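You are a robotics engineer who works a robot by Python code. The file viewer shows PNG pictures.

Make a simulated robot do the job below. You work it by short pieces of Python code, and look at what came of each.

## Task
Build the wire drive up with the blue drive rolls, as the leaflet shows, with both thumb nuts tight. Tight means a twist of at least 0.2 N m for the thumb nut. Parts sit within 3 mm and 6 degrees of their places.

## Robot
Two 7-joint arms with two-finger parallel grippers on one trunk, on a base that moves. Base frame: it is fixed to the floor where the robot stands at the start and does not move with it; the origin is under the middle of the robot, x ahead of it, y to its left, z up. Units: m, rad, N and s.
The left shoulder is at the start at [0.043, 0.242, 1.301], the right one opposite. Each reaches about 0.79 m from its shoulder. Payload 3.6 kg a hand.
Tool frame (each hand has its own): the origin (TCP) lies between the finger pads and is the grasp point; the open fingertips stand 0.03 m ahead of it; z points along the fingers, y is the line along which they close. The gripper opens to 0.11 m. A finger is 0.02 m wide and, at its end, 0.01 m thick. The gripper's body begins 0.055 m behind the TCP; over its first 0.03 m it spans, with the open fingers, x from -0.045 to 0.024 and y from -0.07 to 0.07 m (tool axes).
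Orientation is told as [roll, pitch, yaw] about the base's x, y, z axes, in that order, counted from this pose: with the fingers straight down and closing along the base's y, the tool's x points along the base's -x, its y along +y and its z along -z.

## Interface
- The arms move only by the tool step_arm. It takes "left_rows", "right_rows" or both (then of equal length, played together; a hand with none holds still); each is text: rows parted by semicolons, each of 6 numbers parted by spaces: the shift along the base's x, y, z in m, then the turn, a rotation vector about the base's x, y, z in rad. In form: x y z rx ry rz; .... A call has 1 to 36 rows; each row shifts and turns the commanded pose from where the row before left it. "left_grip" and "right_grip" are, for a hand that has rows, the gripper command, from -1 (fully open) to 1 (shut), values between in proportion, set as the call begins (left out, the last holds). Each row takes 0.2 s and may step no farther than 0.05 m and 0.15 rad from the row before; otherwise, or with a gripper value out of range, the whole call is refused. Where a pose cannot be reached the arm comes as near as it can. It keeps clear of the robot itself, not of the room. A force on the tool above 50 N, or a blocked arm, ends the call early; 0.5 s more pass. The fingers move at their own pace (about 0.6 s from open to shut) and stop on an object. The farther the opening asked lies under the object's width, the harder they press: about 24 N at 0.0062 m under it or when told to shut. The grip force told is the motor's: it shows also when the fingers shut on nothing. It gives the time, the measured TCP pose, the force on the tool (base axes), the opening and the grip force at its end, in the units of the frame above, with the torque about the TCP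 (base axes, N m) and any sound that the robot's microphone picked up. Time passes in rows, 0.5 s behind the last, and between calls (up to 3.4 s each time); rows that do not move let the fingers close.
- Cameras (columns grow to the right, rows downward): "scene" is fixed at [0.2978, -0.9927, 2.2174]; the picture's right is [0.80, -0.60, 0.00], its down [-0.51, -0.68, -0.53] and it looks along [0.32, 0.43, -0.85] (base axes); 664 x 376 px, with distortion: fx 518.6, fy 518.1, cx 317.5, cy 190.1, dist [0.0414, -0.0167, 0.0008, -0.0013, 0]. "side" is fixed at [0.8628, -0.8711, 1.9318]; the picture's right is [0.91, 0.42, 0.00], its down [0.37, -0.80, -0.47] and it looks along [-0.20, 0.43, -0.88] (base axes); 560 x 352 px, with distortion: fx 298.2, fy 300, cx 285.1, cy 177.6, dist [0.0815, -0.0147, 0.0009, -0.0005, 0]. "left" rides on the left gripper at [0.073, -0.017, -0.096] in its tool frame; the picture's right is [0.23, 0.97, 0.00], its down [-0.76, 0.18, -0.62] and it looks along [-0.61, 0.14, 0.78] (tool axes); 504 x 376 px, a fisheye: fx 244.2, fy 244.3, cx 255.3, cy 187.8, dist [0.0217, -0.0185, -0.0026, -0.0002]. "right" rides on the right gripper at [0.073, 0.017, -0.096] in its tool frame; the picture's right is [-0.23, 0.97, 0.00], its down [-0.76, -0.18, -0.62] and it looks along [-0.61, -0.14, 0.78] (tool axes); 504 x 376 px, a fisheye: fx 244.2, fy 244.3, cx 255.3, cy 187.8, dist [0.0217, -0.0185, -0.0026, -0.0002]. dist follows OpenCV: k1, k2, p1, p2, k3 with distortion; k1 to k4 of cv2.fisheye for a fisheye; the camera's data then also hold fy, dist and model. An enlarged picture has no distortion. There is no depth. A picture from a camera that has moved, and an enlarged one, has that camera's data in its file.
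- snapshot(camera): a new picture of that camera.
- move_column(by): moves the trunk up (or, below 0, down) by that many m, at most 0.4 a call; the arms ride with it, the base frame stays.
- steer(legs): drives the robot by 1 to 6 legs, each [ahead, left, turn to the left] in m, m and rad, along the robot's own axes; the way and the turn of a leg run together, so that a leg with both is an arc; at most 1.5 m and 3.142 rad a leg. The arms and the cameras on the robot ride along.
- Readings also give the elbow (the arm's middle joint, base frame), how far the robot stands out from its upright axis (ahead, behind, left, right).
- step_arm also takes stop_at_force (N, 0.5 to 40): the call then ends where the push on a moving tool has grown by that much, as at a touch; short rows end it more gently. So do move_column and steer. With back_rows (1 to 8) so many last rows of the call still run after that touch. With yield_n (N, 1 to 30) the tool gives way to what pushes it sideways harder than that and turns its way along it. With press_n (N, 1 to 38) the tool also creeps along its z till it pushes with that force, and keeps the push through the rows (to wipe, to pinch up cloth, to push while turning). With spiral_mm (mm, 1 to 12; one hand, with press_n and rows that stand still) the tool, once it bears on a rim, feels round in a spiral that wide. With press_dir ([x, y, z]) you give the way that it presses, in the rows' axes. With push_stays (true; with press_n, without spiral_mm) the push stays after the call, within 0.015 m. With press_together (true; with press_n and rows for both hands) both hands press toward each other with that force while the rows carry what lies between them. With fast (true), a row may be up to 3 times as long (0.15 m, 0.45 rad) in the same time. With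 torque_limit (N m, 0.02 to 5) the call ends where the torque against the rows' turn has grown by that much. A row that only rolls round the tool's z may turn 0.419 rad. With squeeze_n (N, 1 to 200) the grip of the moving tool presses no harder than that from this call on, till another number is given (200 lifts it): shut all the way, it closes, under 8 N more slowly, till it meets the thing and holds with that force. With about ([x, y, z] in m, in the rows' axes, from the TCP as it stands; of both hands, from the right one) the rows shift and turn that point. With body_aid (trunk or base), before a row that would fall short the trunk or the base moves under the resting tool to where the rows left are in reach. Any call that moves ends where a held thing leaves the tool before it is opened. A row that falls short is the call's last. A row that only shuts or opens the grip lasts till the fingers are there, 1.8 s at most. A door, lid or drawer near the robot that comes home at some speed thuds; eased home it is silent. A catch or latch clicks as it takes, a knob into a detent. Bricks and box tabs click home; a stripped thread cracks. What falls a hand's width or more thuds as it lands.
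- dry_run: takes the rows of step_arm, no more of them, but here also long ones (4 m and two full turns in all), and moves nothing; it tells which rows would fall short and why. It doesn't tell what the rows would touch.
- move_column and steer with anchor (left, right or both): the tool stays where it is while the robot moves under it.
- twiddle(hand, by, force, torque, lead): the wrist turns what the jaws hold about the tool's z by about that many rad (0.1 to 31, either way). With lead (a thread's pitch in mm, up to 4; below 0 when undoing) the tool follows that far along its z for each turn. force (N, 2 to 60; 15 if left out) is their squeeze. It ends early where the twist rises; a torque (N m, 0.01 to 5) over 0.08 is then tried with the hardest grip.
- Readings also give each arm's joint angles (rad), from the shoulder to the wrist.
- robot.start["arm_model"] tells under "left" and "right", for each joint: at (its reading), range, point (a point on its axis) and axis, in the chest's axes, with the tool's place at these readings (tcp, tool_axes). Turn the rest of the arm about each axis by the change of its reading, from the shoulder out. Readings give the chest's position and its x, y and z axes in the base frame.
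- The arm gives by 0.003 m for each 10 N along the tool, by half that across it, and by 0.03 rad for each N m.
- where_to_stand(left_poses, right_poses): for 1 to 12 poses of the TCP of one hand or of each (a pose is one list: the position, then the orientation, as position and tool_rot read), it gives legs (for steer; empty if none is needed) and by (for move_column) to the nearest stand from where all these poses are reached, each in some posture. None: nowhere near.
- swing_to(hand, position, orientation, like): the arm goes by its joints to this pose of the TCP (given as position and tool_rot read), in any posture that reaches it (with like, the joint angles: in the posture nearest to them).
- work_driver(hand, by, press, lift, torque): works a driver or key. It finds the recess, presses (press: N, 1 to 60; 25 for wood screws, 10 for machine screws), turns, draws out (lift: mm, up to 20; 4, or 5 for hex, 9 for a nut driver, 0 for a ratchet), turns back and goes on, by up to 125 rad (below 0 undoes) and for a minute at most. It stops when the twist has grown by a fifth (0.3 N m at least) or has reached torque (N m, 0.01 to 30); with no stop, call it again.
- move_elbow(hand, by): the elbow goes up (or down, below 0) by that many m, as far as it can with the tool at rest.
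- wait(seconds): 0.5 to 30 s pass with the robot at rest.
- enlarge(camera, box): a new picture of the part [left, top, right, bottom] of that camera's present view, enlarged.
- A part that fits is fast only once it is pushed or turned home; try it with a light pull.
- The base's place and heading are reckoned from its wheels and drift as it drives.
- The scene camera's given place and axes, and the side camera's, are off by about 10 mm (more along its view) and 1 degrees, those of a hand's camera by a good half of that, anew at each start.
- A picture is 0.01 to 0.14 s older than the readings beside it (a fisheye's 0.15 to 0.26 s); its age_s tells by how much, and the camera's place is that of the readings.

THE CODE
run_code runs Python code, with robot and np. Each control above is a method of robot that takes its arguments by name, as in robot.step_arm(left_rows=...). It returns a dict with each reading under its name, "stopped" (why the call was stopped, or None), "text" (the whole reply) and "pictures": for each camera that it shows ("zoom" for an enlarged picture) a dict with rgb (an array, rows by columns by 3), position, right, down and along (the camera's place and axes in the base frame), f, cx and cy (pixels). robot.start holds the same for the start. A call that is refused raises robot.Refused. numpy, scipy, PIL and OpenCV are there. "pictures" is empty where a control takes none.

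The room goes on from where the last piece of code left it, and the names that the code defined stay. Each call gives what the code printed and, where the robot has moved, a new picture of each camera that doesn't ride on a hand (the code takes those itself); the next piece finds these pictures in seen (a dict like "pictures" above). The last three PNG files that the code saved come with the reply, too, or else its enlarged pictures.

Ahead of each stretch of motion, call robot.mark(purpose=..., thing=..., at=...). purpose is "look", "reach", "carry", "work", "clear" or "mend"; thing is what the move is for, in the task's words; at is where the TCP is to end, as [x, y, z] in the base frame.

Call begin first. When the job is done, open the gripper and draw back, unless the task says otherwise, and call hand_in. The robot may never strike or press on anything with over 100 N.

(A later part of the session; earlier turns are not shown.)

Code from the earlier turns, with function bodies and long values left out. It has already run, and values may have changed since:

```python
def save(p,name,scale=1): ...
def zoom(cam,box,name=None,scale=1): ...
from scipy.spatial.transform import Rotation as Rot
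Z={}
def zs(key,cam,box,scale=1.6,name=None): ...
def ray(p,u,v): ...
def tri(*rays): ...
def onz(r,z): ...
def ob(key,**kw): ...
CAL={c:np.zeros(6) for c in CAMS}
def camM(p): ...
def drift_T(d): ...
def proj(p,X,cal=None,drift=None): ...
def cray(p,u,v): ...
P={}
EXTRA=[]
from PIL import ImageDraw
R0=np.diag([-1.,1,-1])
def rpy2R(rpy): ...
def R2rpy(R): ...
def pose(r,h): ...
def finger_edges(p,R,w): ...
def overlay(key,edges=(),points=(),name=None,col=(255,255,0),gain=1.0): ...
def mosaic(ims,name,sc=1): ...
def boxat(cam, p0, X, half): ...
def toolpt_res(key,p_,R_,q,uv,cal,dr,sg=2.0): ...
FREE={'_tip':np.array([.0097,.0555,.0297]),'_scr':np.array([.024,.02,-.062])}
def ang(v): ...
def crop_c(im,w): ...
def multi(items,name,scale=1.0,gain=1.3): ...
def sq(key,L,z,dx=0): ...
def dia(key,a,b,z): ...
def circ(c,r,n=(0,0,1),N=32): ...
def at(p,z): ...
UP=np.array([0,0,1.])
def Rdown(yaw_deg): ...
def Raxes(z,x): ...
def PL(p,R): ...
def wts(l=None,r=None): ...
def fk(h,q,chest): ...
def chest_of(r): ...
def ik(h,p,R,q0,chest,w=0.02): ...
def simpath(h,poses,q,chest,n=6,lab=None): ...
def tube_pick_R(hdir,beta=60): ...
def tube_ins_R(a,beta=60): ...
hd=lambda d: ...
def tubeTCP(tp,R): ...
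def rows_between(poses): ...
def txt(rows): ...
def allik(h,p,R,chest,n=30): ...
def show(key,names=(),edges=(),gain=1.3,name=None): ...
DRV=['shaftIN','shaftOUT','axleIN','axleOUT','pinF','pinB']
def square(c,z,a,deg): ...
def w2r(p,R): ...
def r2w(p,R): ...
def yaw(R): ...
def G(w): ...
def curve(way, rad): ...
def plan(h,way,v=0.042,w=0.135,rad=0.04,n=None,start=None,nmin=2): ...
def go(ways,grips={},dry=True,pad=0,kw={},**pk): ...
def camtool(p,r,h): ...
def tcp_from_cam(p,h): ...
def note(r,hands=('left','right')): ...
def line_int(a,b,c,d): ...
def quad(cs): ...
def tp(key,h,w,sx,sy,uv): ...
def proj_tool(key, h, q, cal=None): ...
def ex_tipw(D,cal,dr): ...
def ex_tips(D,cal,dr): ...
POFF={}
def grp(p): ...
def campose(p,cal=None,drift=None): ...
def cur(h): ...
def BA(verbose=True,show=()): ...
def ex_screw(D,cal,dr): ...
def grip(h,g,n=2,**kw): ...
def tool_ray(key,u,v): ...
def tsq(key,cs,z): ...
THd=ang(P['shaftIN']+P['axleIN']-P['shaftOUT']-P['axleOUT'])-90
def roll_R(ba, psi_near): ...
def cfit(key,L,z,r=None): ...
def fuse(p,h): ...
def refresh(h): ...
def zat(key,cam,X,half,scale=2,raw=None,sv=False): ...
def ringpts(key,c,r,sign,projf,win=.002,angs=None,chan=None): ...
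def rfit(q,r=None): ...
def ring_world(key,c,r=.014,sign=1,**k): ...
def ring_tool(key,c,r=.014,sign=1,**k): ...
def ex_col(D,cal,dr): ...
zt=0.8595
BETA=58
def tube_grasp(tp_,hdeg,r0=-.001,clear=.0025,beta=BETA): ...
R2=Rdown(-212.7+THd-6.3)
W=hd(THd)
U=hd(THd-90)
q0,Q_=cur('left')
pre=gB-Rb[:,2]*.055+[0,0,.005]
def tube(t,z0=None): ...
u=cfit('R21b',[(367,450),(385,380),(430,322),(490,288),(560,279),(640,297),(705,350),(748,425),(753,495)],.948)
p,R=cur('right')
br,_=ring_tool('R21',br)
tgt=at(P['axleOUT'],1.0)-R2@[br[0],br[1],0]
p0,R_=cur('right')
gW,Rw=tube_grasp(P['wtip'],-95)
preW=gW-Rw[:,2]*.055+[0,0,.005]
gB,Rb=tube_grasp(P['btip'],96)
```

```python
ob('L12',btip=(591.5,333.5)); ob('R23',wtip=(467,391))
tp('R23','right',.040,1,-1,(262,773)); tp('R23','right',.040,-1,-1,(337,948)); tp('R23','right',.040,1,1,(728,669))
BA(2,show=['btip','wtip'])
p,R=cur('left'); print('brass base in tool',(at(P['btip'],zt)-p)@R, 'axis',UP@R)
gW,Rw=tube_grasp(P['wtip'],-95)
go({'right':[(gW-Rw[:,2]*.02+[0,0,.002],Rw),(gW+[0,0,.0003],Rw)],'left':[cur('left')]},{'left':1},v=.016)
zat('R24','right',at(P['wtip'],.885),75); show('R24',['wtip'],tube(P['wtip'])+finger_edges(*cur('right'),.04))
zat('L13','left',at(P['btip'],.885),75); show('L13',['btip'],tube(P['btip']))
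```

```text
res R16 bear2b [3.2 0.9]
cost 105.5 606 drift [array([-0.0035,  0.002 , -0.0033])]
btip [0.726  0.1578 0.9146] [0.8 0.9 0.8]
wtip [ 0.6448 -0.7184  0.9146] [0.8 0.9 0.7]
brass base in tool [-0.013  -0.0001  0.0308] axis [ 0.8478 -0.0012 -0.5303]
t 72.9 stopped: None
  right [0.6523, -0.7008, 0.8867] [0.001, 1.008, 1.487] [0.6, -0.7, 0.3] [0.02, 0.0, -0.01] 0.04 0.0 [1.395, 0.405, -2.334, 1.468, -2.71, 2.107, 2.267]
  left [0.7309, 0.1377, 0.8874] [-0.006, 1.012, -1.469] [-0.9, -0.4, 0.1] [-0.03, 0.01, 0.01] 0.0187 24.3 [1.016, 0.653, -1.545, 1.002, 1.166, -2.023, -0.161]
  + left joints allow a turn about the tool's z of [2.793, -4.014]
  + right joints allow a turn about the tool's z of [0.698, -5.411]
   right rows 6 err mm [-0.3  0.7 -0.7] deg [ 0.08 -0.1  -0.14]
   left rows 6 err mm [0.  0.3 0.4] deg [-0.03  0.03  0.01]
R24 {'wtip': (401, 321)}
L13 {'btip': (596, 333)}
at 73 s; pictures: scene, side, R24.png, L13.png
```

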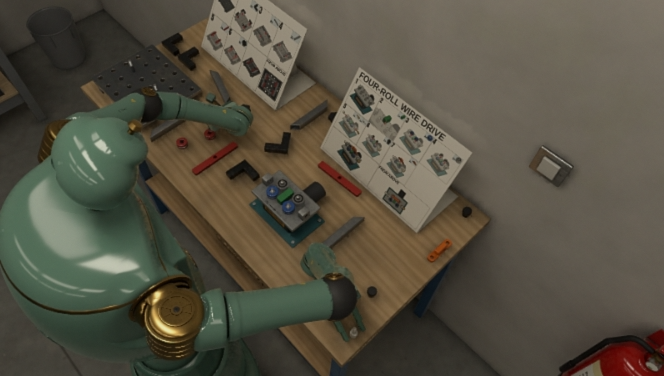

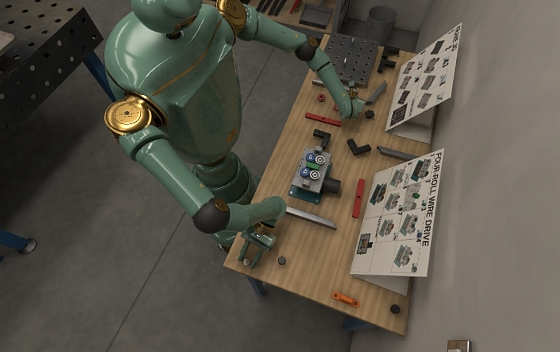

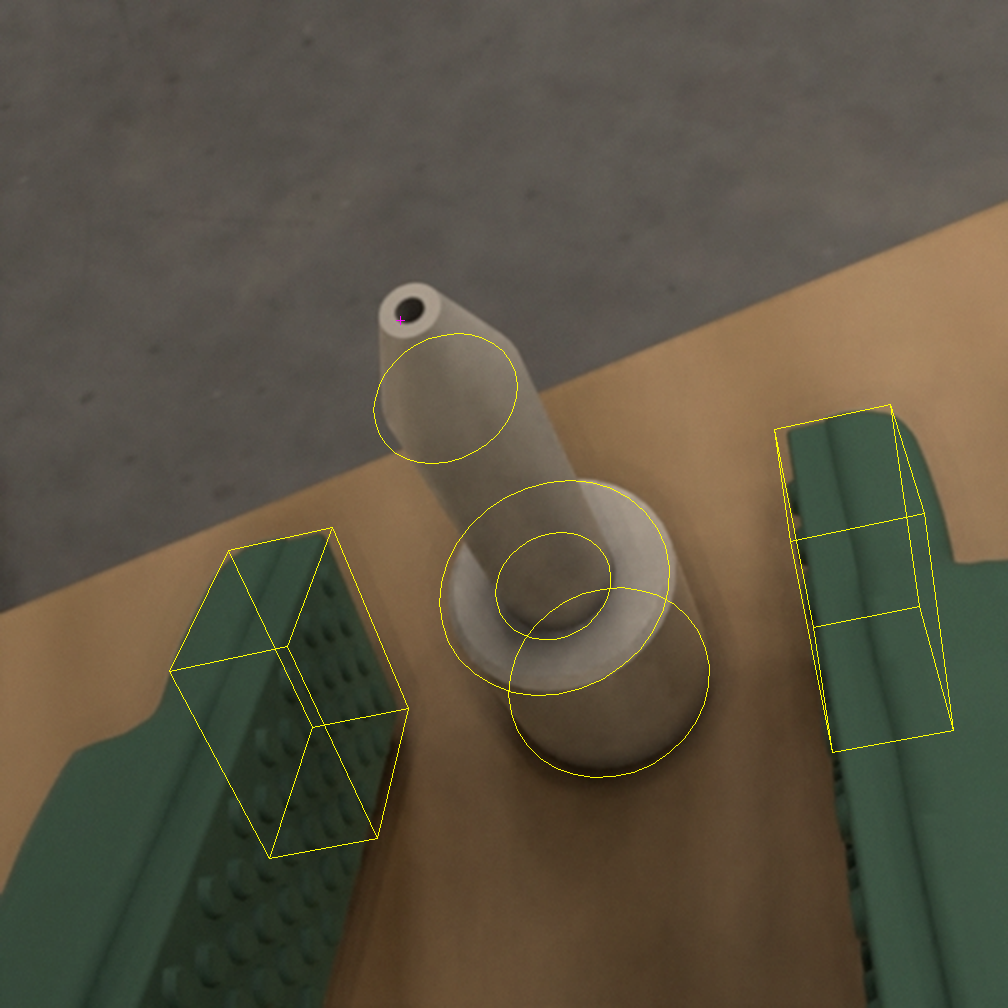

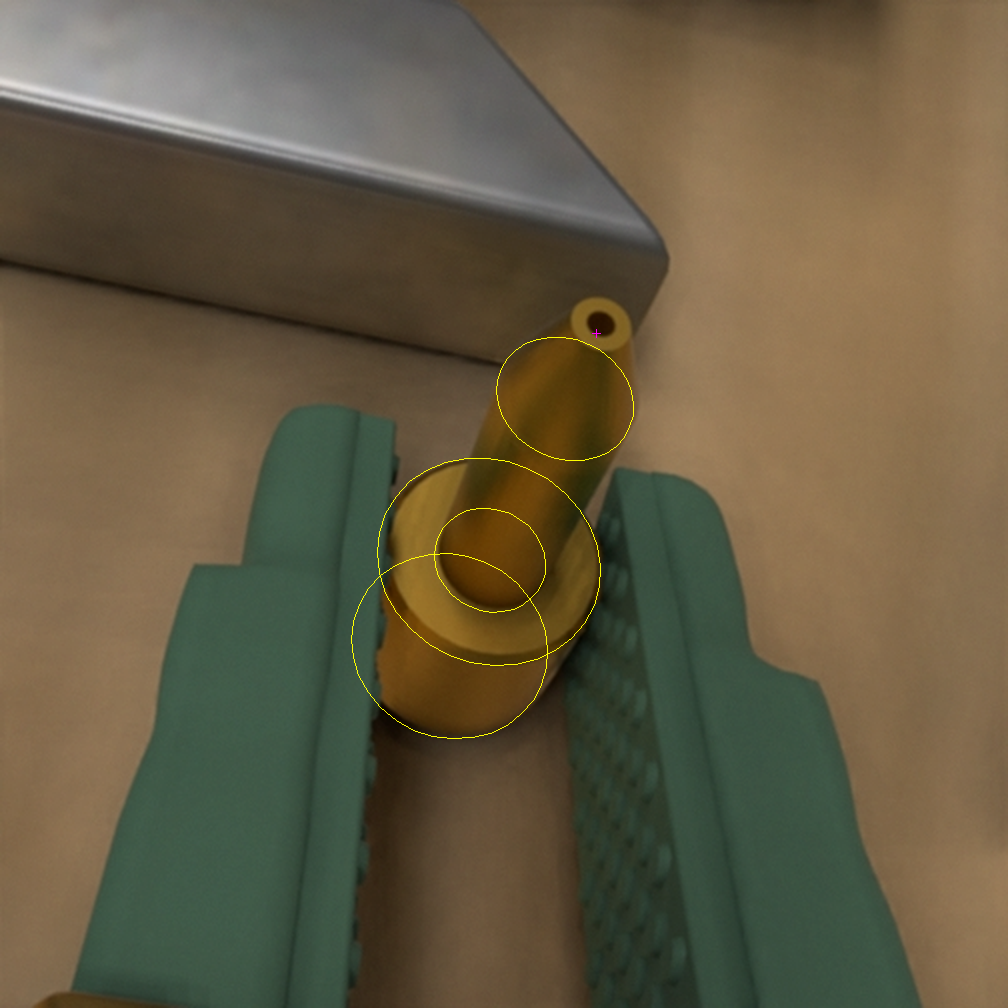

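```python
ob('R24',wtip=(409.5,310)); BA(0)
p,R=cur('right'); TW0=((at(P['wtip'],zt)-p)@R,UP@R); print(TW0)
p,R=cur('left'); TB0=(np.array([-0.013,0,0.0308]),UP@R)
grip('right',1,1)
zat('R25','right',at(P['wtip'],.885),75)
C=(P['pinF']+P['pinB'])/2; CW=(P['shaftIN']+P['shaftOUT']+P['axleIN']+P['axleOUT'])/4; print(C,CW)
def dv(u,w,z): return at(CW,z)+U*u+W*w
def block(s,u0=.068,u1=.088,hw=.014,z0=.9445,z1=.9725,zh=.9593):
    c=[dv(s*u,w,z) for u in(u0,u1) for w in(-hw,hw) for z in(z0,z1)]; E=[(c[i],c[j]) for i in range(8) for j in range(i) if bin(i^j).count('1')==1]
    return E+circ(dv(s*u0,0,zh),.0055,U)+circ(dv(s*u1,0,zh),.0055,U)
ims=[]
for k,cam,s,hf in(('bo_s','scene',1,11),('bo_d','side',1,8),('bi_s','scene',-1,11),('bi_d','side',-1,8)):
    zat(k,cam,dv(s*.078,0,.96),hf,1.5); ims.append(overlay(k,block(s),gain=1.4))
mosaic([ims[0].crop((200,0,800,565)),ims[1].crop((150,0,700,525))],'a.png'); mosaic([ims[2].crop((200,0,800,565)),ims[3].crop((150,0,700,525))],'b.png')
overlay('R10',block(1),name='c.png',gain=1.4); overlay('R9',block(1),name='c.png',gain=1.4)
```

```text
(array([-0.0116,  0.0003,  0.0312]), array([ 0.8473, -0.0016, -0.5312]))
t 73.8 stopped: None
  right [0.6522, -0.7009, 0.8865] [0.003, 1.014, 1.492] [0.0, -0.6, -0.7] [-0.03, 0.05, -0.01] 0.0187 23.9 [1.393, 0.401, -2.337, 1.463, -2.709, 2.11, 2.264]
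  + left_mean force [-0.09, 0.02, -0.1]
  + right_mean force [0.01, -0.17, 0.0]
  + right joints allow a turn about the tool's z of [0.698, -5.411]
[ 0.7142 -0.3127  0.956 ] [ 0.7141 -0.3129  0.9776]
at 74 s; pictures: scene, side, a.png, b.png, c.png
```

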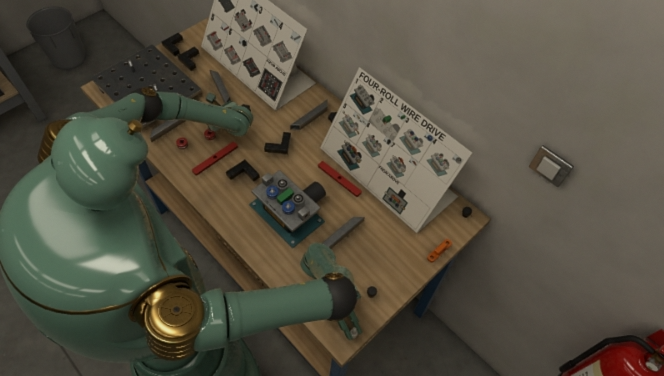

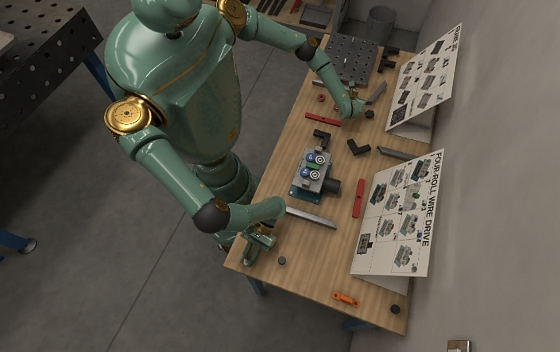

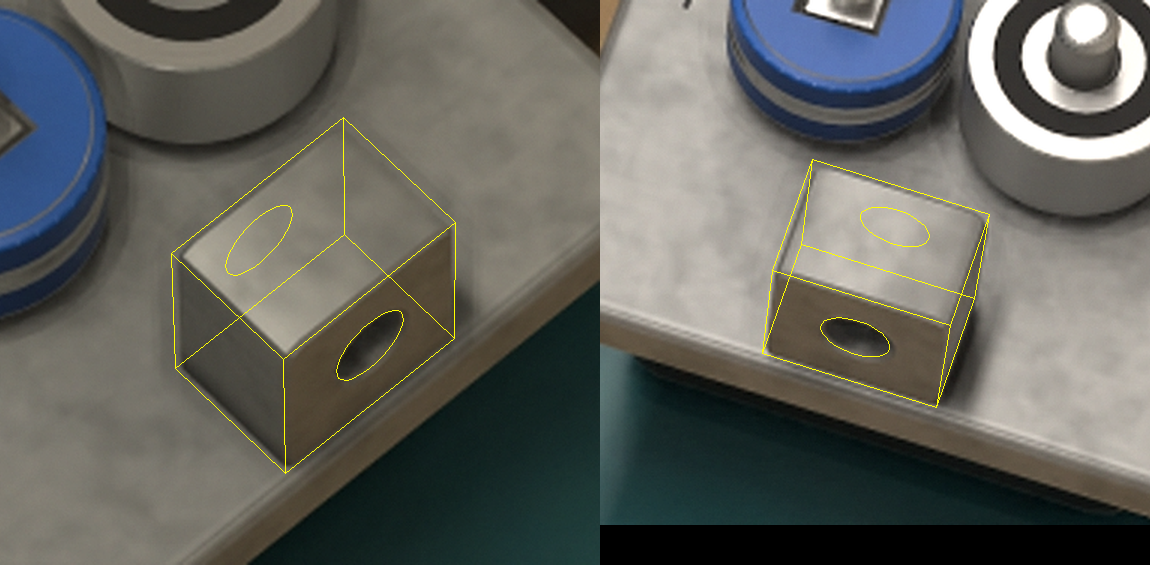

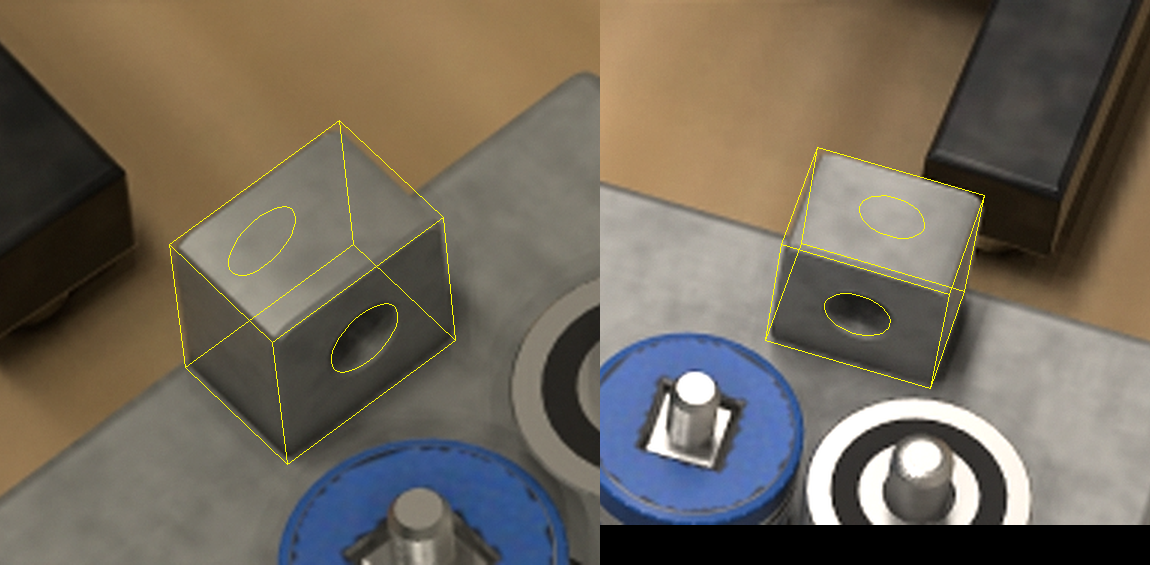

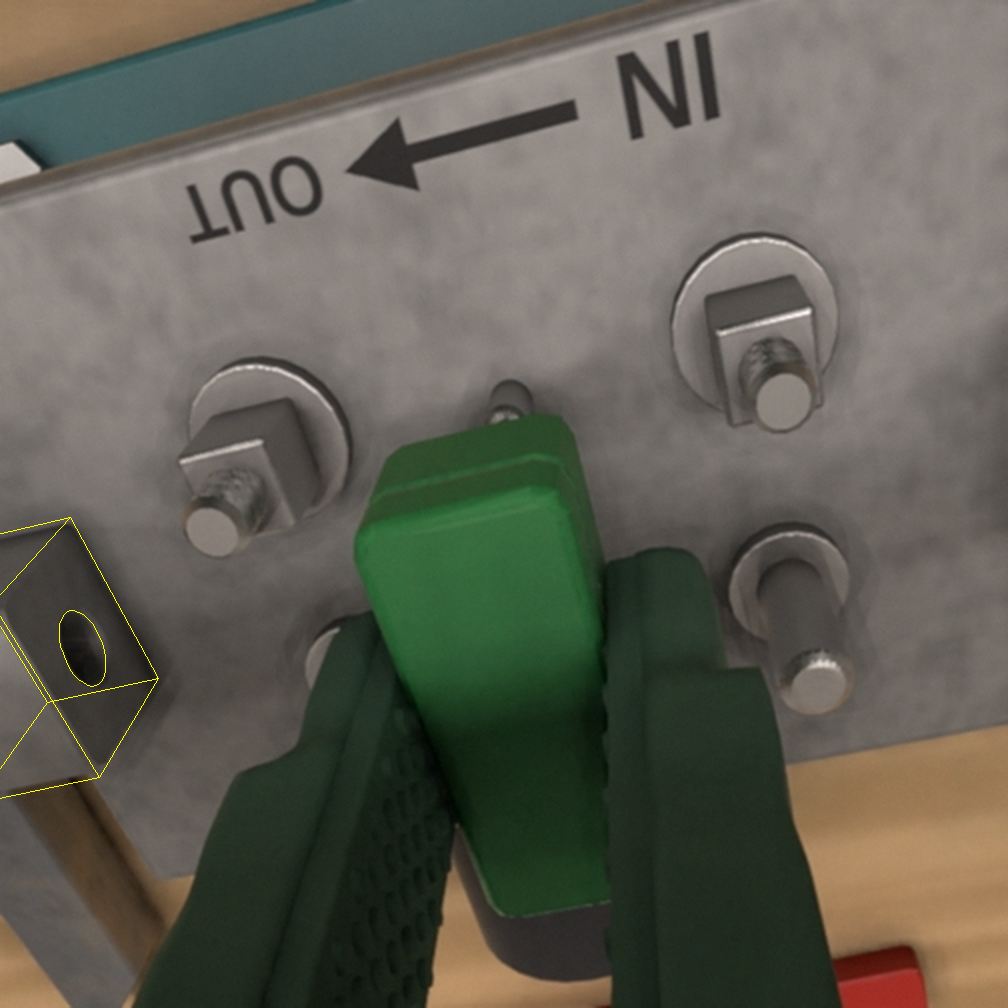

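```python
def blob(key,uv,rad=26):
    # centre of the dark bore at a tube's tip
    p=Z[key]; s=p['scale']; g=np.asarray(p['rgb']).astype(float).mean(2); u,v=(np.array(uv)+.5)/s-.5
    for it in range(3):
        yy,xx=np.mgrid[:g.shape[0],:g.shape[1]]; m=np.hypot(xx-u,yy-v)<rad/s; t=(g[m].min()+np.percentile(g[m],80))/2; w=m&(g<t); u,v=xx[w].mean(),yy[w].mean()
    return ((u+.5)*s-.5,(v+.5)*s-.5)
def tip_tool(key,T0,uv=None):
    h=Z[key]['cam']; t0=T0[0]+T0[1]*.055; uv=blob(key,uv or proj_tool(key,h,t0)); o,d=tool_ray(key,*uv)
    t=o+d*((t0-o)@T0[1])/(d@T0[1]); print(key,'tip px',np.round(uv,1),'in tool',t,'was',t0); return t
tW=tip_tool('R25',TW0); tB=tip_tool('L13',TB0,(601,324))
def tube_edges_tool(tip,ax):
    b=tip-ax*.055; return circ(b,.01,ax)+circ(b+ax*.02,.01,ax)+circ(b+ax*.02,.005,ax)+circ(b+ax*.047,.005,ax)+circ(tip,.002,ax)
def ov_tool(key,E,name,gain=1.3,extra=()):
    im=overlay(key,extra,gain=gain); d=ImageDraw.Draw(im); h=Z[key]['cam']
    for a,b in E: d.line([tuple(proj_tool(key,h,a)),tuple(proj_tool(key,h,b))],fill=(0,255,255),width=1)
    im.save(name); return im
def ins_pose(tip_t,ax_t,a,tip_w):
    # tool pose that puts the held tube's tip at tip_w with its axis along a, fingers closing level
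    y=np.array([0,1.,0]); y=y-ax_t*(y@ax_t); y/=np.linalg.norm(y); A=np.array([ax_t,y,np.cross(ax_t,y)]).T
    yw=tube_ins_R(a,BETA)[:,1]; B=np.array([a,yw,np.cross(a,yw)]).T; R=B@A.T
    return tip_w-R@tip_t,R
ZH=0.9591; axW=np.array([TW0[1][0],0,TW0[1][2]]); axW/=np.linalg.norm(axW)
hp,Ri=ins_pose(tW,axW,U,dv(-.097,0,ZH+.001)); print(hp,R2rpy(Ri))
p0,R_=cur('right')
robot.mark(purpose='carry',thing='white inlet guide',at=[float(v) for v in w2r(hp+U*.04,R0)[0]])
Rm=Rot.from_rotvec(Rot.from_matrix(Ri@R_.T).as_rotvec()*.6).as_matrix()@R_
go({'right':[(at(p0,.985),R_),(np.array([.685,-.47,1.075]),Rm),(at(hp,1.075),Ri),(hp,Ri)]},v=.035,rad=.06)
zat('R26','right',dv(-.085,0,.96),85)
ov_tool('R26',tube_edges_tool(tW,axW),'a.png',1.4,block(-1)); overlay('R26',name='b.png',gain=1.4)
print({n:np.round(proj(Z['R26'],P[n])) for n in DRV+['holeINin']})
zat('c3','side',dv(-.1,0,.96),14,1.6); show('c3')
```

```text
R25 tip px [407.4 313.1] in tool [ 0.035  -0.      0.0019] was [0.035  0.0002 0.0019]
L13 tip px [600.6 323.5] in tool [ 0.0338 -0.      0.0018] was [ 0.0336 -0.0001  0.0016]
[ 0.7004 -0.1881  0.9803] [ 0.     -0.56    1.6802]
t 78.8 stopped: None
  right [0.7045, -0.1884, 0.9799] [-0.005, -0.563, 1.688] [0.4, -0.2, 0.5] [0.0, 0.01, 0.02] 0.0186 24.5 [1.126, -0.108, -1.328, 1.089, -2.201, 1.3, 2.149]
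  + right joints allow a turn about the tool's z of [1.047, -5.236]
   right rows 22 err mm [ 1.2  1.4 -0.3] deg [ 0.11 -0.13  0.12]
{'shaftIN': array([ 498., -767.]), 'shaftOUT': array([1248., 2414.]), 'axleIN': array([-838., -135.]), 'axleOUT': array([2227., 2426.]), 'pinF': array([ 5117., 17422.]), 'pinB': array([-121535., -153950.]), 'holeINin': array([489., 433.])}
c3 {}
at 79 s; pictures: scene, side, a.png, b.png, c3.png
```

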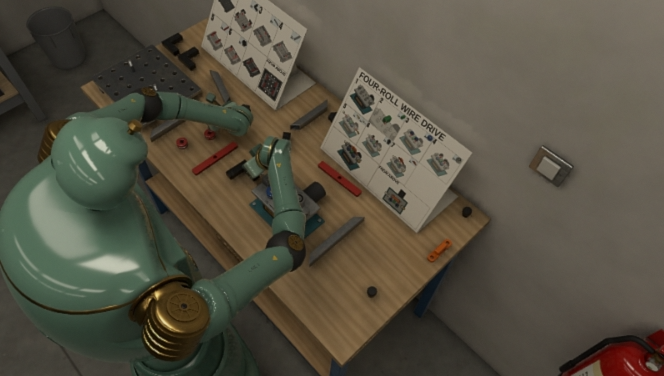

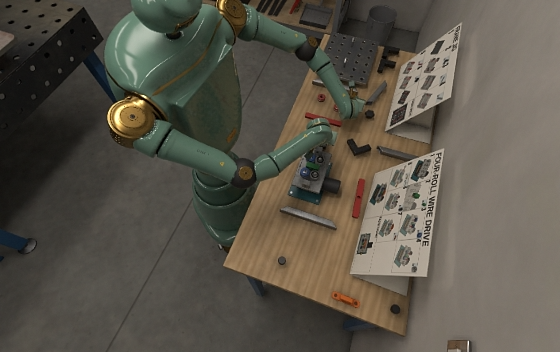

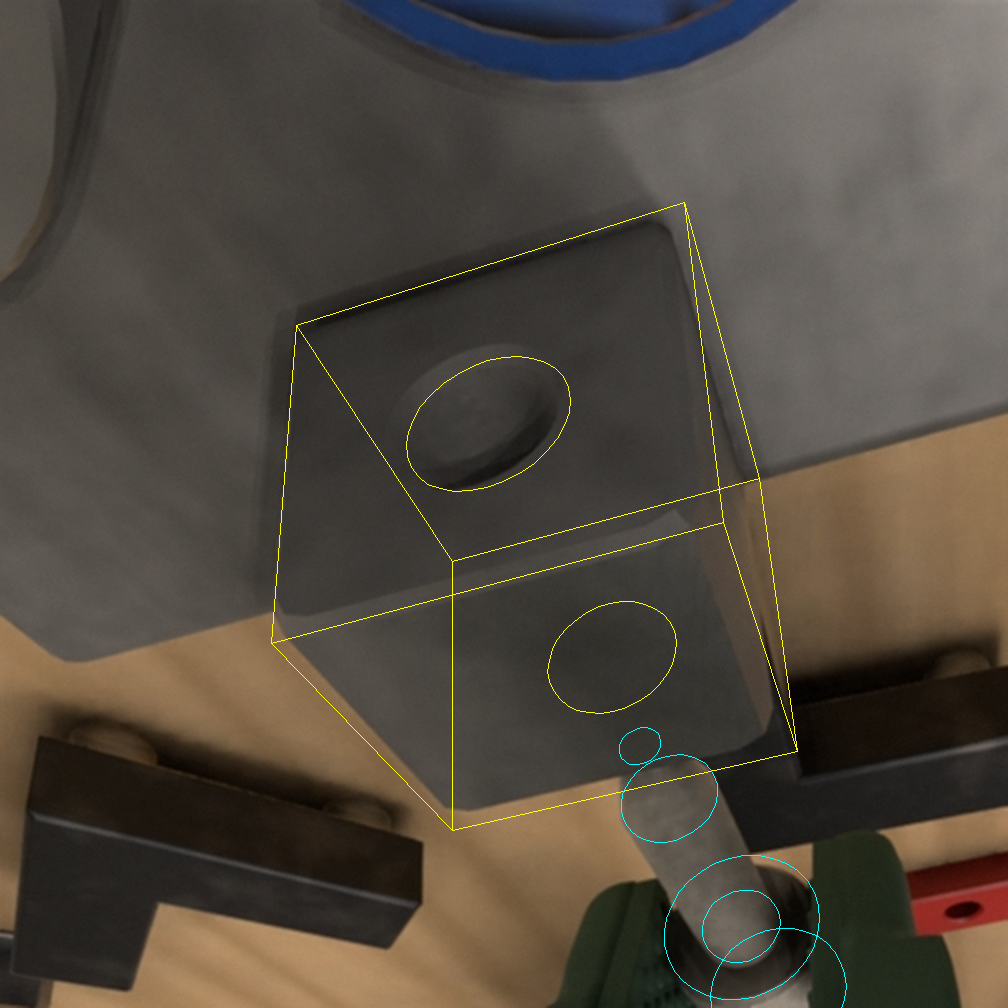

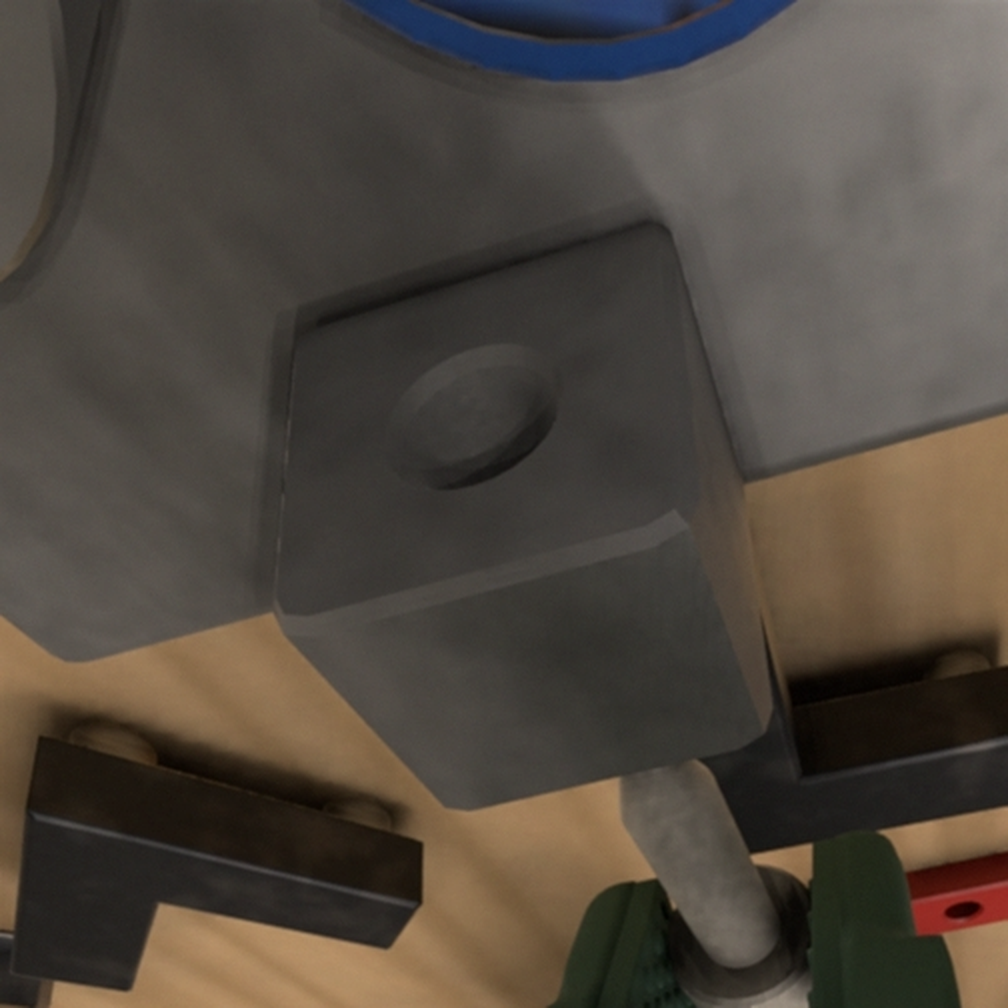

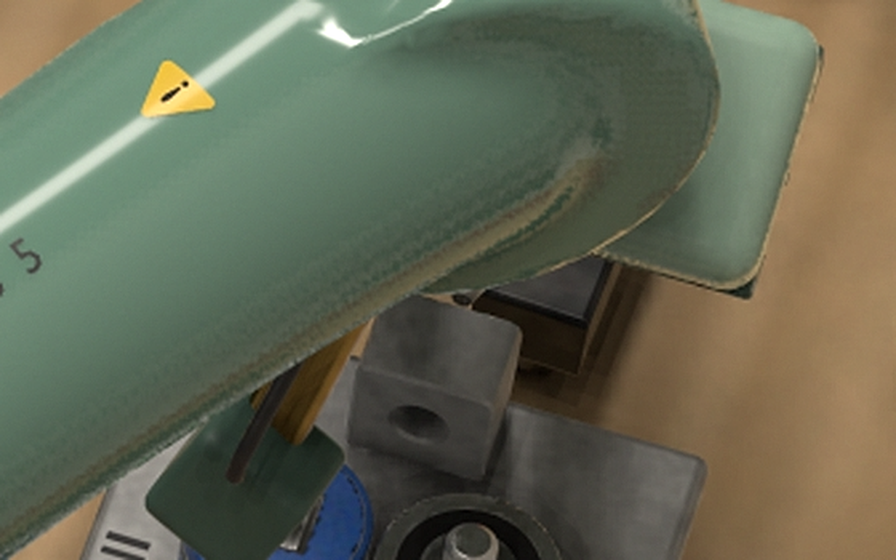

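```python
zat('R26b','right',(P['shaftIN']+P['axleIN'])/2,(110,60)); show('R26b',['shaftIN','axleIN'],gain=1.5)
p,R=cur('right'); zat('R26c','right',p+R@(tW-axW*.028),42); ov_tool('R26c',tube_edges_tool(tW,axW),'a.png',2.0)
zat('R26d','right',dv(-.068,0,ZH),32); overlay('R26d',gain=2.8,name='b.png')
```

```text
R26b {'shaftIN': (943, 120), 'axleIN': (231, 457)}
at 79 s; pictures: R26b.png, a.png, b.png
```

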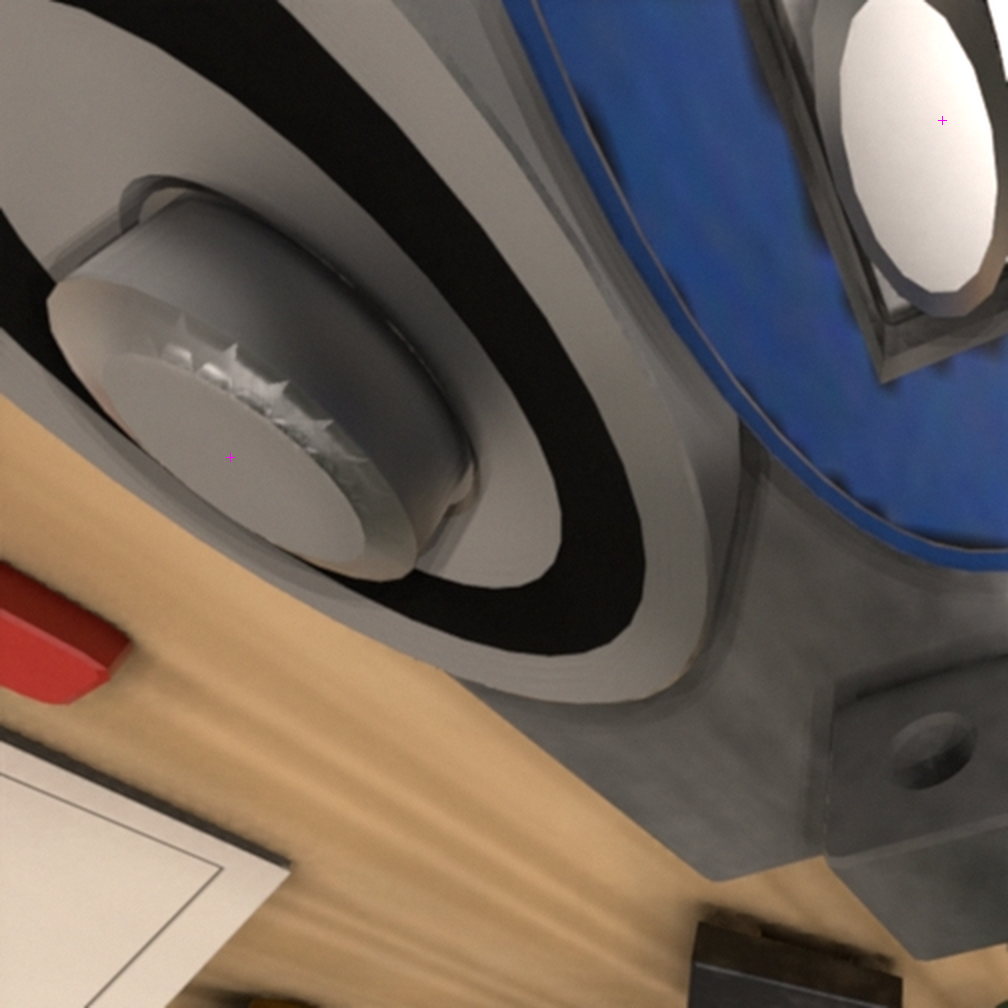

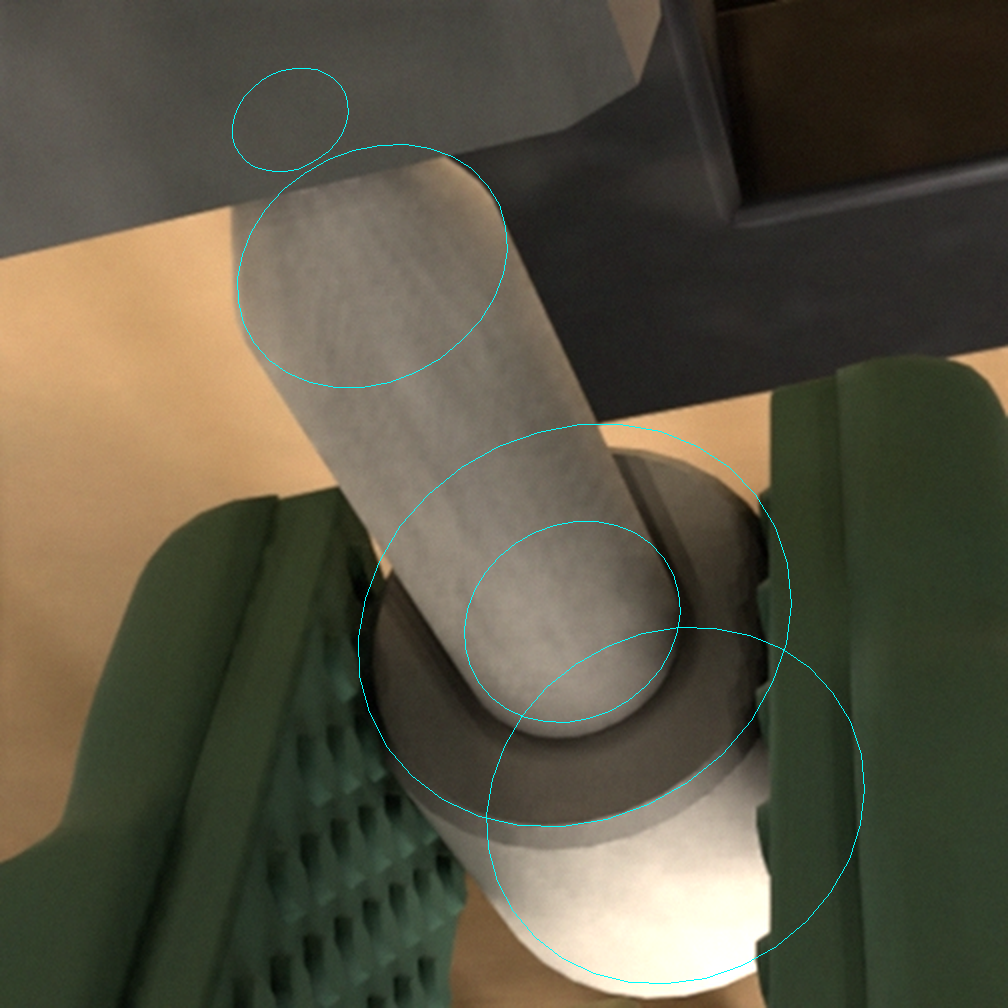

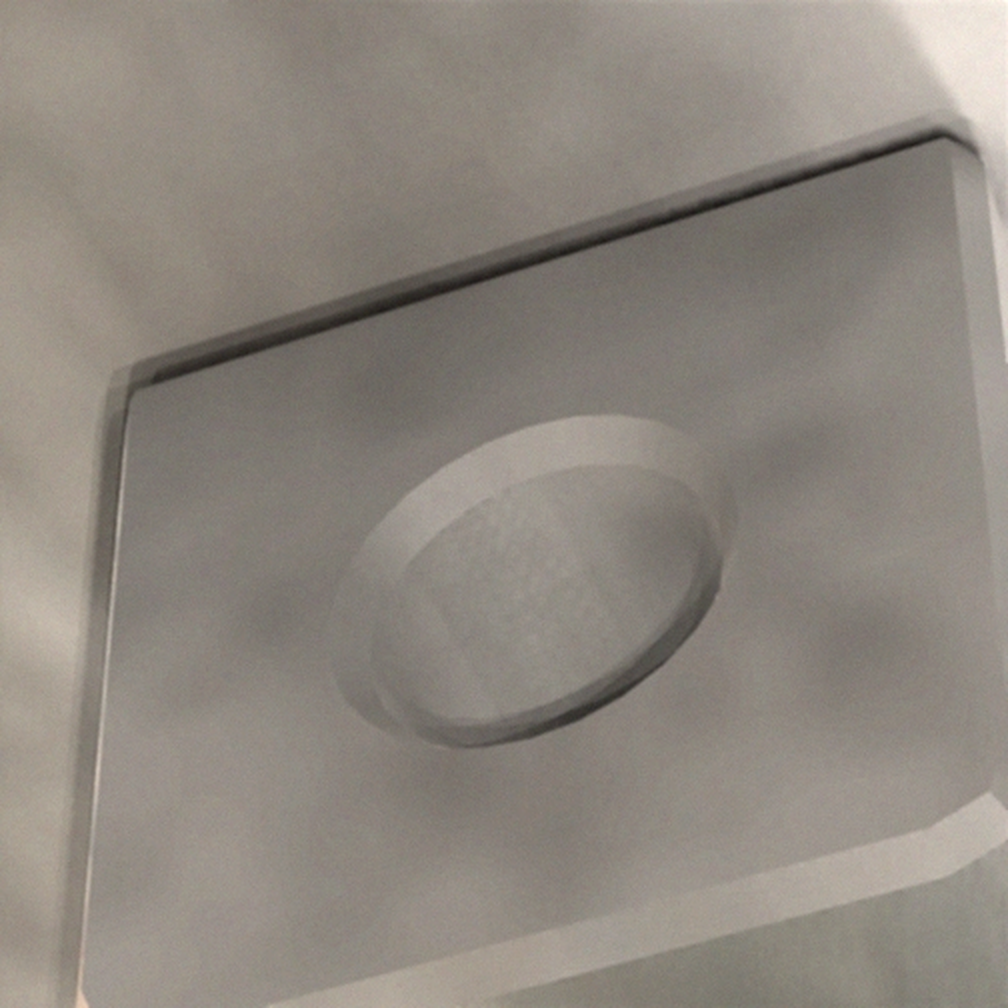

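```python
def hfit(key,L,u):
    q=[]
    for a in L:
        o,d=cray(Z[key],*a); x=o+d*((dv(u,0,.96)-o)@U)/(d@U); q.append([(x-dv(u,0,0))@W,x[2]])
    c,r,e=rfit(np.array(q)); print(key,'bore w,z',np.round(c,4),'r',round(r*1000,2),'e',round(e*1000,2)); return tuple(proj(Z[key],dv(u,c[0],c[1])))
u=hfit('R26d',[(333,650),(345,570),(420,485),(510,430),(600,414),(680,435),(735,510),(720,590),(620,695),(470,748),(380,725)],-.068)
ob('R26d',holeINin=u); ob('R26b',axleIN=(234,462),shaftIN=(918,148)); ob('R26',redhole2=(963,909))
ob('R9',holeOUTin=(83,649)); ob('L1a',holeINin=(771,676))
ob('bo_s',holeOUTout=(570,345)); ob('bo_d',holeOUTout=(405,337)); ob('bi_s',holeINin=(564,339),); ob('bi_d',holeINin=(407,315))
FREE['holeOUTin']=None; P['holeOUTin']=dv(.068,0,ZH)
def ex_hole(D,cal,dr):
    c=(D['shaftIN']+D['shaftOUT']+D['axleIN']+D['axleOUT'])/4; u=D['shaftOUT']+D['axleOUT']-D['shaftIN']-D['axleIN']; u[2]=0; u=u/np.linalg.norm(u); w=np.array([-u[1],u[0],0])
    a,b,e=D['holeINin']-c,D['holeOUTin']-c,D['holeOUTout']-c
    return np.r_[(a@w-b@w),(e@w-b@w),a[2]-b[2],e[2]-b[2],a@u+b@u,(e@u-b@u-.02)/2,a@w/3]/.0001
EXTRA[:]=[ex_screw,ex_tips,ex_tipw,ex_col,ex_hole]
BA(2,show=['holeINin','holeOUTin','holeOUTout'])
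def frame():
    global CW,THd,U,W,ZH
    CW=(P['shaftIN']+P['shaftOUT']+P['axleIN']+P['axleOUT'])/4; THd=ang(P['shaftIN']+P['axleIN']-P['shaftOUT']-P['axleOUT'])-90; W=hd(THd); U=hd(THd-90); ZH=P['holeINin'][2]
def uwz(x): return np.array([(x-CW)@U,(x-CW)@W,x[2]])
frame(); print(THd,uwz(P['holeINin']),uwz(P['holeOUTout']))
p,R=cur('right'); print('tip',uwz(p+R@tW),'axis',[(R@axW)@a for a in(U,W,UP)],POFF[grp(Z['R26'])])
```

```text
R26d bore w,z [0.001  0.9582] r 6.01 e 0.05
  res R16 bear2b [3.2 0.9]
cost 114.3 641 drift [array([-0.0035,  0.0019, -0.0033])]
holeINin [ 0.7066 -0.2454  0.9592] [0.6 0.8 0.6]
holeOUTin [ 0.7215 -0.3806  0.9592] [0.6 0.8 0.6]
holeOUTout [ 0.7237 -0.4004  0.9592] [0.7 0.8 0.6]
6.299421453625726 [-0.068  -0.      0.9592] [ 0.088  -0.0001  0.9592]
tip [-0.0979  0.0003  0.961 ] axis [np.float64(0.9999976830235909), np.float64(0.001459960089368262), np.float64(-0.0015819178193456323)] [-0.0011 -0.0004  0.0012]
at 79 s; pictures: none, as the robot has not moved
```

```python
def lead_u(p,R,a,ztop=.9722):
    # how far the finger's leading edge reaches along a at the block's top
    q=p+R@[.0102,0,0]; x=q+R[:,2]*(ztop-q[2])/R[2,2]; return (x-CW)@a
hp,Ri=ins_pose(tW,axW,U,dv(-.088,0,ZH)); room=-.088-lead_u(hp,Ri,U); print('room',room)
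s1=room-.0017
robot.mark(purpose='work',thing='white inlet guide',at=[float(v) for v in w2r(hp+U*.035,R0)[0]])
go({'right':[(hp-U*.005,Ri),(hp+U*s1,Ri)]},v=.005,rad=.002,kw=dict(stop_at_force=8))
p,R=cur('right'); print('tip',uwz(p+R@tW))
zat('R27','right',dv(-.085,0,.96),100); ov_tool('R27',tube_edges_tool(tW,axW),'a.png',1.8,block(-1))
```

```text
room 0.02111201336565463
t 80.9 stopped: None
  right [0.7059, -0.2177, 0.9785] [-0.005, -0.565, 1.688] [1.2, 3.0, -2.6] [0.03, 0.0, -0.03] 0.0186 23.6 [1.114, -0.012, -1.326, 1.19, -2.196, 1.309, 2.149]
  + right joints allow a turn about the tool's z of [1.222, -5.236]
   right rows 9 err mm [-0.6  0.4 -0.2] deg [ 0.26 -0.26  0.02]
tip [-0.0691 -0.0005  0.9589]
at 81 s; pictures: scene, side, a.png
```

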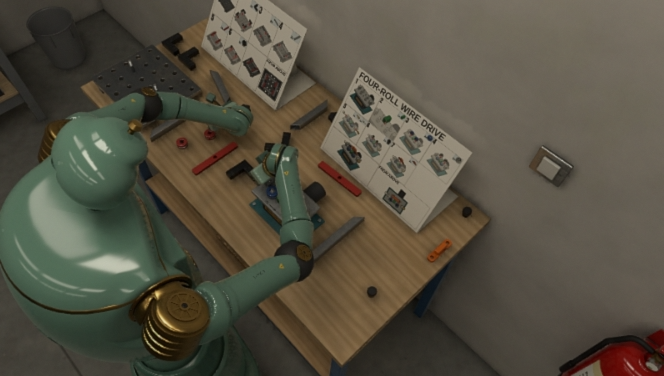

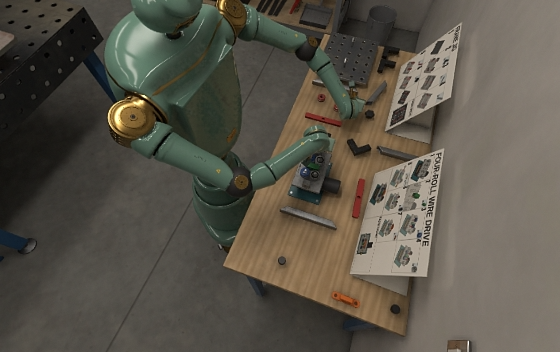

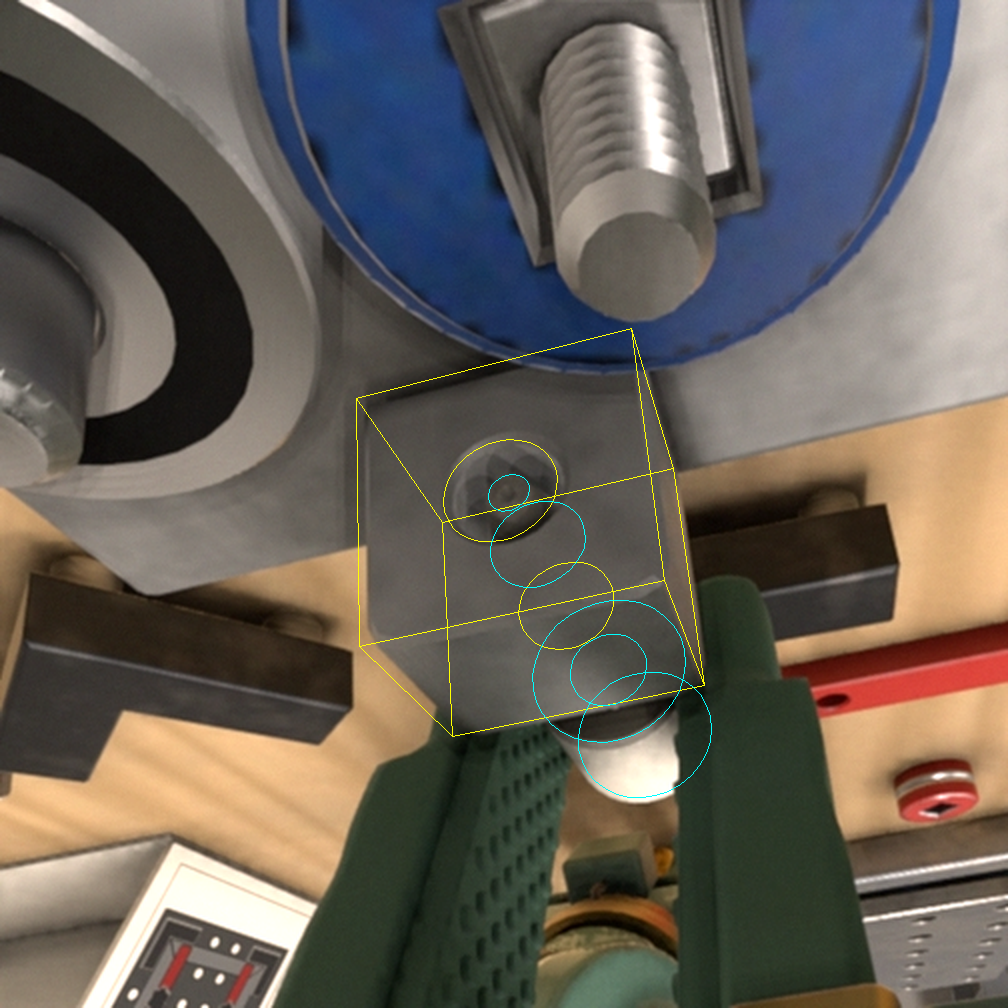

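```python
ob('R27',holeINin=(506,486),shaftIN=(640,266),redhole2=(833,701),red2=(941,807)); BA(0); frame()
p,R=cur('right'); tu=uwz(p+R@tW); print(tu)
grip('right',G(.028),1)
Rv=Raxes(-UP,U); ub=tu[0]-.0555
pv=dv(ub+.0085,0,ZH+.020)
go({'right':[(pv,Rv)]},v=.01,w=.13)
zat('R28','right',dv(-.1,0,.96),70); show('R28',[],block(-1)+circ(dv(ub,0,ZH),.01,U)+circ(dv(ub+.02,0,ZH),.01,U),gain=1.6)
```

```text
[-0.0768  0.0084  0.9503]
t 81.5 stopped: None
  right [0.7076, -0.2187, 0.9788] [0.0, -0.559, 1.683] [0.2, -0.7, -0.1] [0.0, -0.01, 0.0] 0.0276 0.0 [1.119, -0.016, -1.326, 1.185, -2.192, 1.316, 2.147]
  + left_mean force [-0.32, 0.03, -0.16]
  + right_mean force [0.59, 1.29, -0.67]
  + right joints allow a turn about the tool's z of [1.222, -5.236]
t 83.2 stopped: None
  right [0.7031, -0.1953, 0.98] [-0.001, -0.042, 1.682] [-0.5, 0.3, -0.4] [0.02, -0.01, 0.03] 0.0276 0.1 [1.323, -0.415, -1.574, 0.707, -2.337, 1.676, 2.089]
  + right joints allow a turn about the tool's z of [0.873, -5.061]
   right rows 7 err mm [-0.5 -3.6  0.7] deg [ 2.25  0.15 -0.23]
R28 {}
at 83 s; pictures: scene, side, R28.png
```

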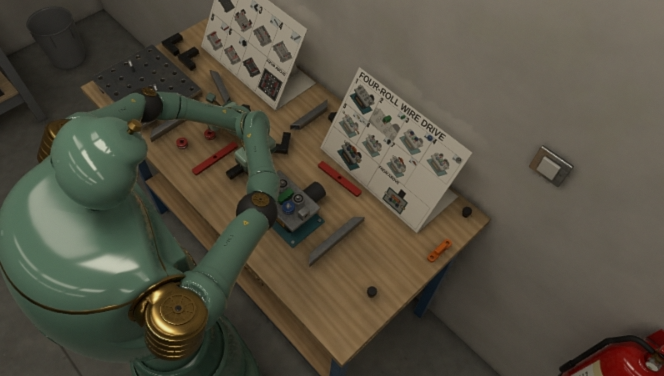

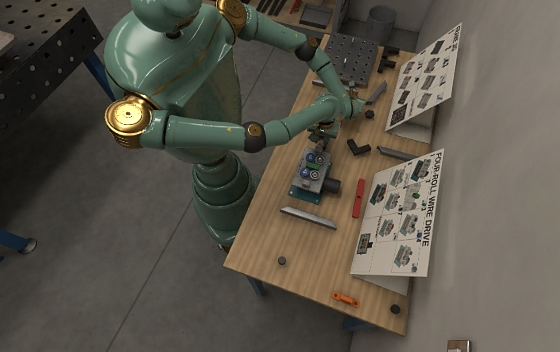

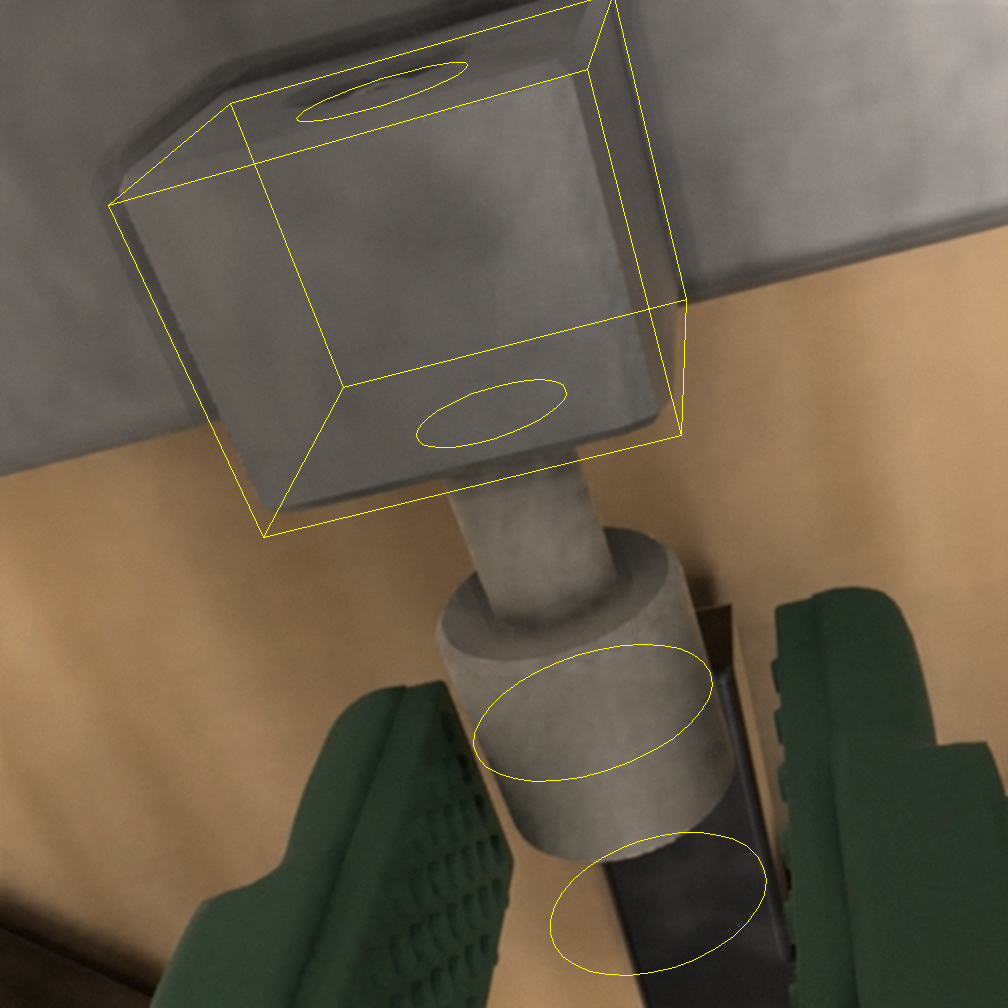

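```python
ob('R27',red2=None,redhole2=None); BA(2); frame(); print(POFF[grp(Z['R27'])],CAL['right'],ZH,THd)
print(proj(Z['R27'],P['red1']),proj(Z['R27'],P['red2']),proj(Z['R27'],P['redhole2']))
for u_ in(-.1035,): overlay('R28',block(-1)+circ(dv(u_,0,ZH),.01,U)+circ(dv(u_-.02,0,ZH),.01,U),name='a.png',gain=1.6)
p,R=cur('right'); print(uwz(p),[R[:,2]@a for a in(U,W,UP)],uwz(pv))
```

```text
res R16 bear2b [3.2 0.9]
cost 115.3 648 drift [array([-0.0034,  0.002 , -0.0033])]
[ 0.0006 -0.      0.0001] [ 0.008   0.0026  0.0129 -0.0083  0.0035  0.003 ] 0.9591454691285438 6.301839969229306
[939.463  803.0424] [740.3168 815.3562] [832.3981 696.0772]
[-0.1203 -0.0014  0.9799] [np.float64(-0.03929087039708995), np.float64(0.0016830298914960638), np.float64(-0.9992263982270597)] [-0.1236 -0.0002  0.9792]
at 83 s; pictures: a.png
```

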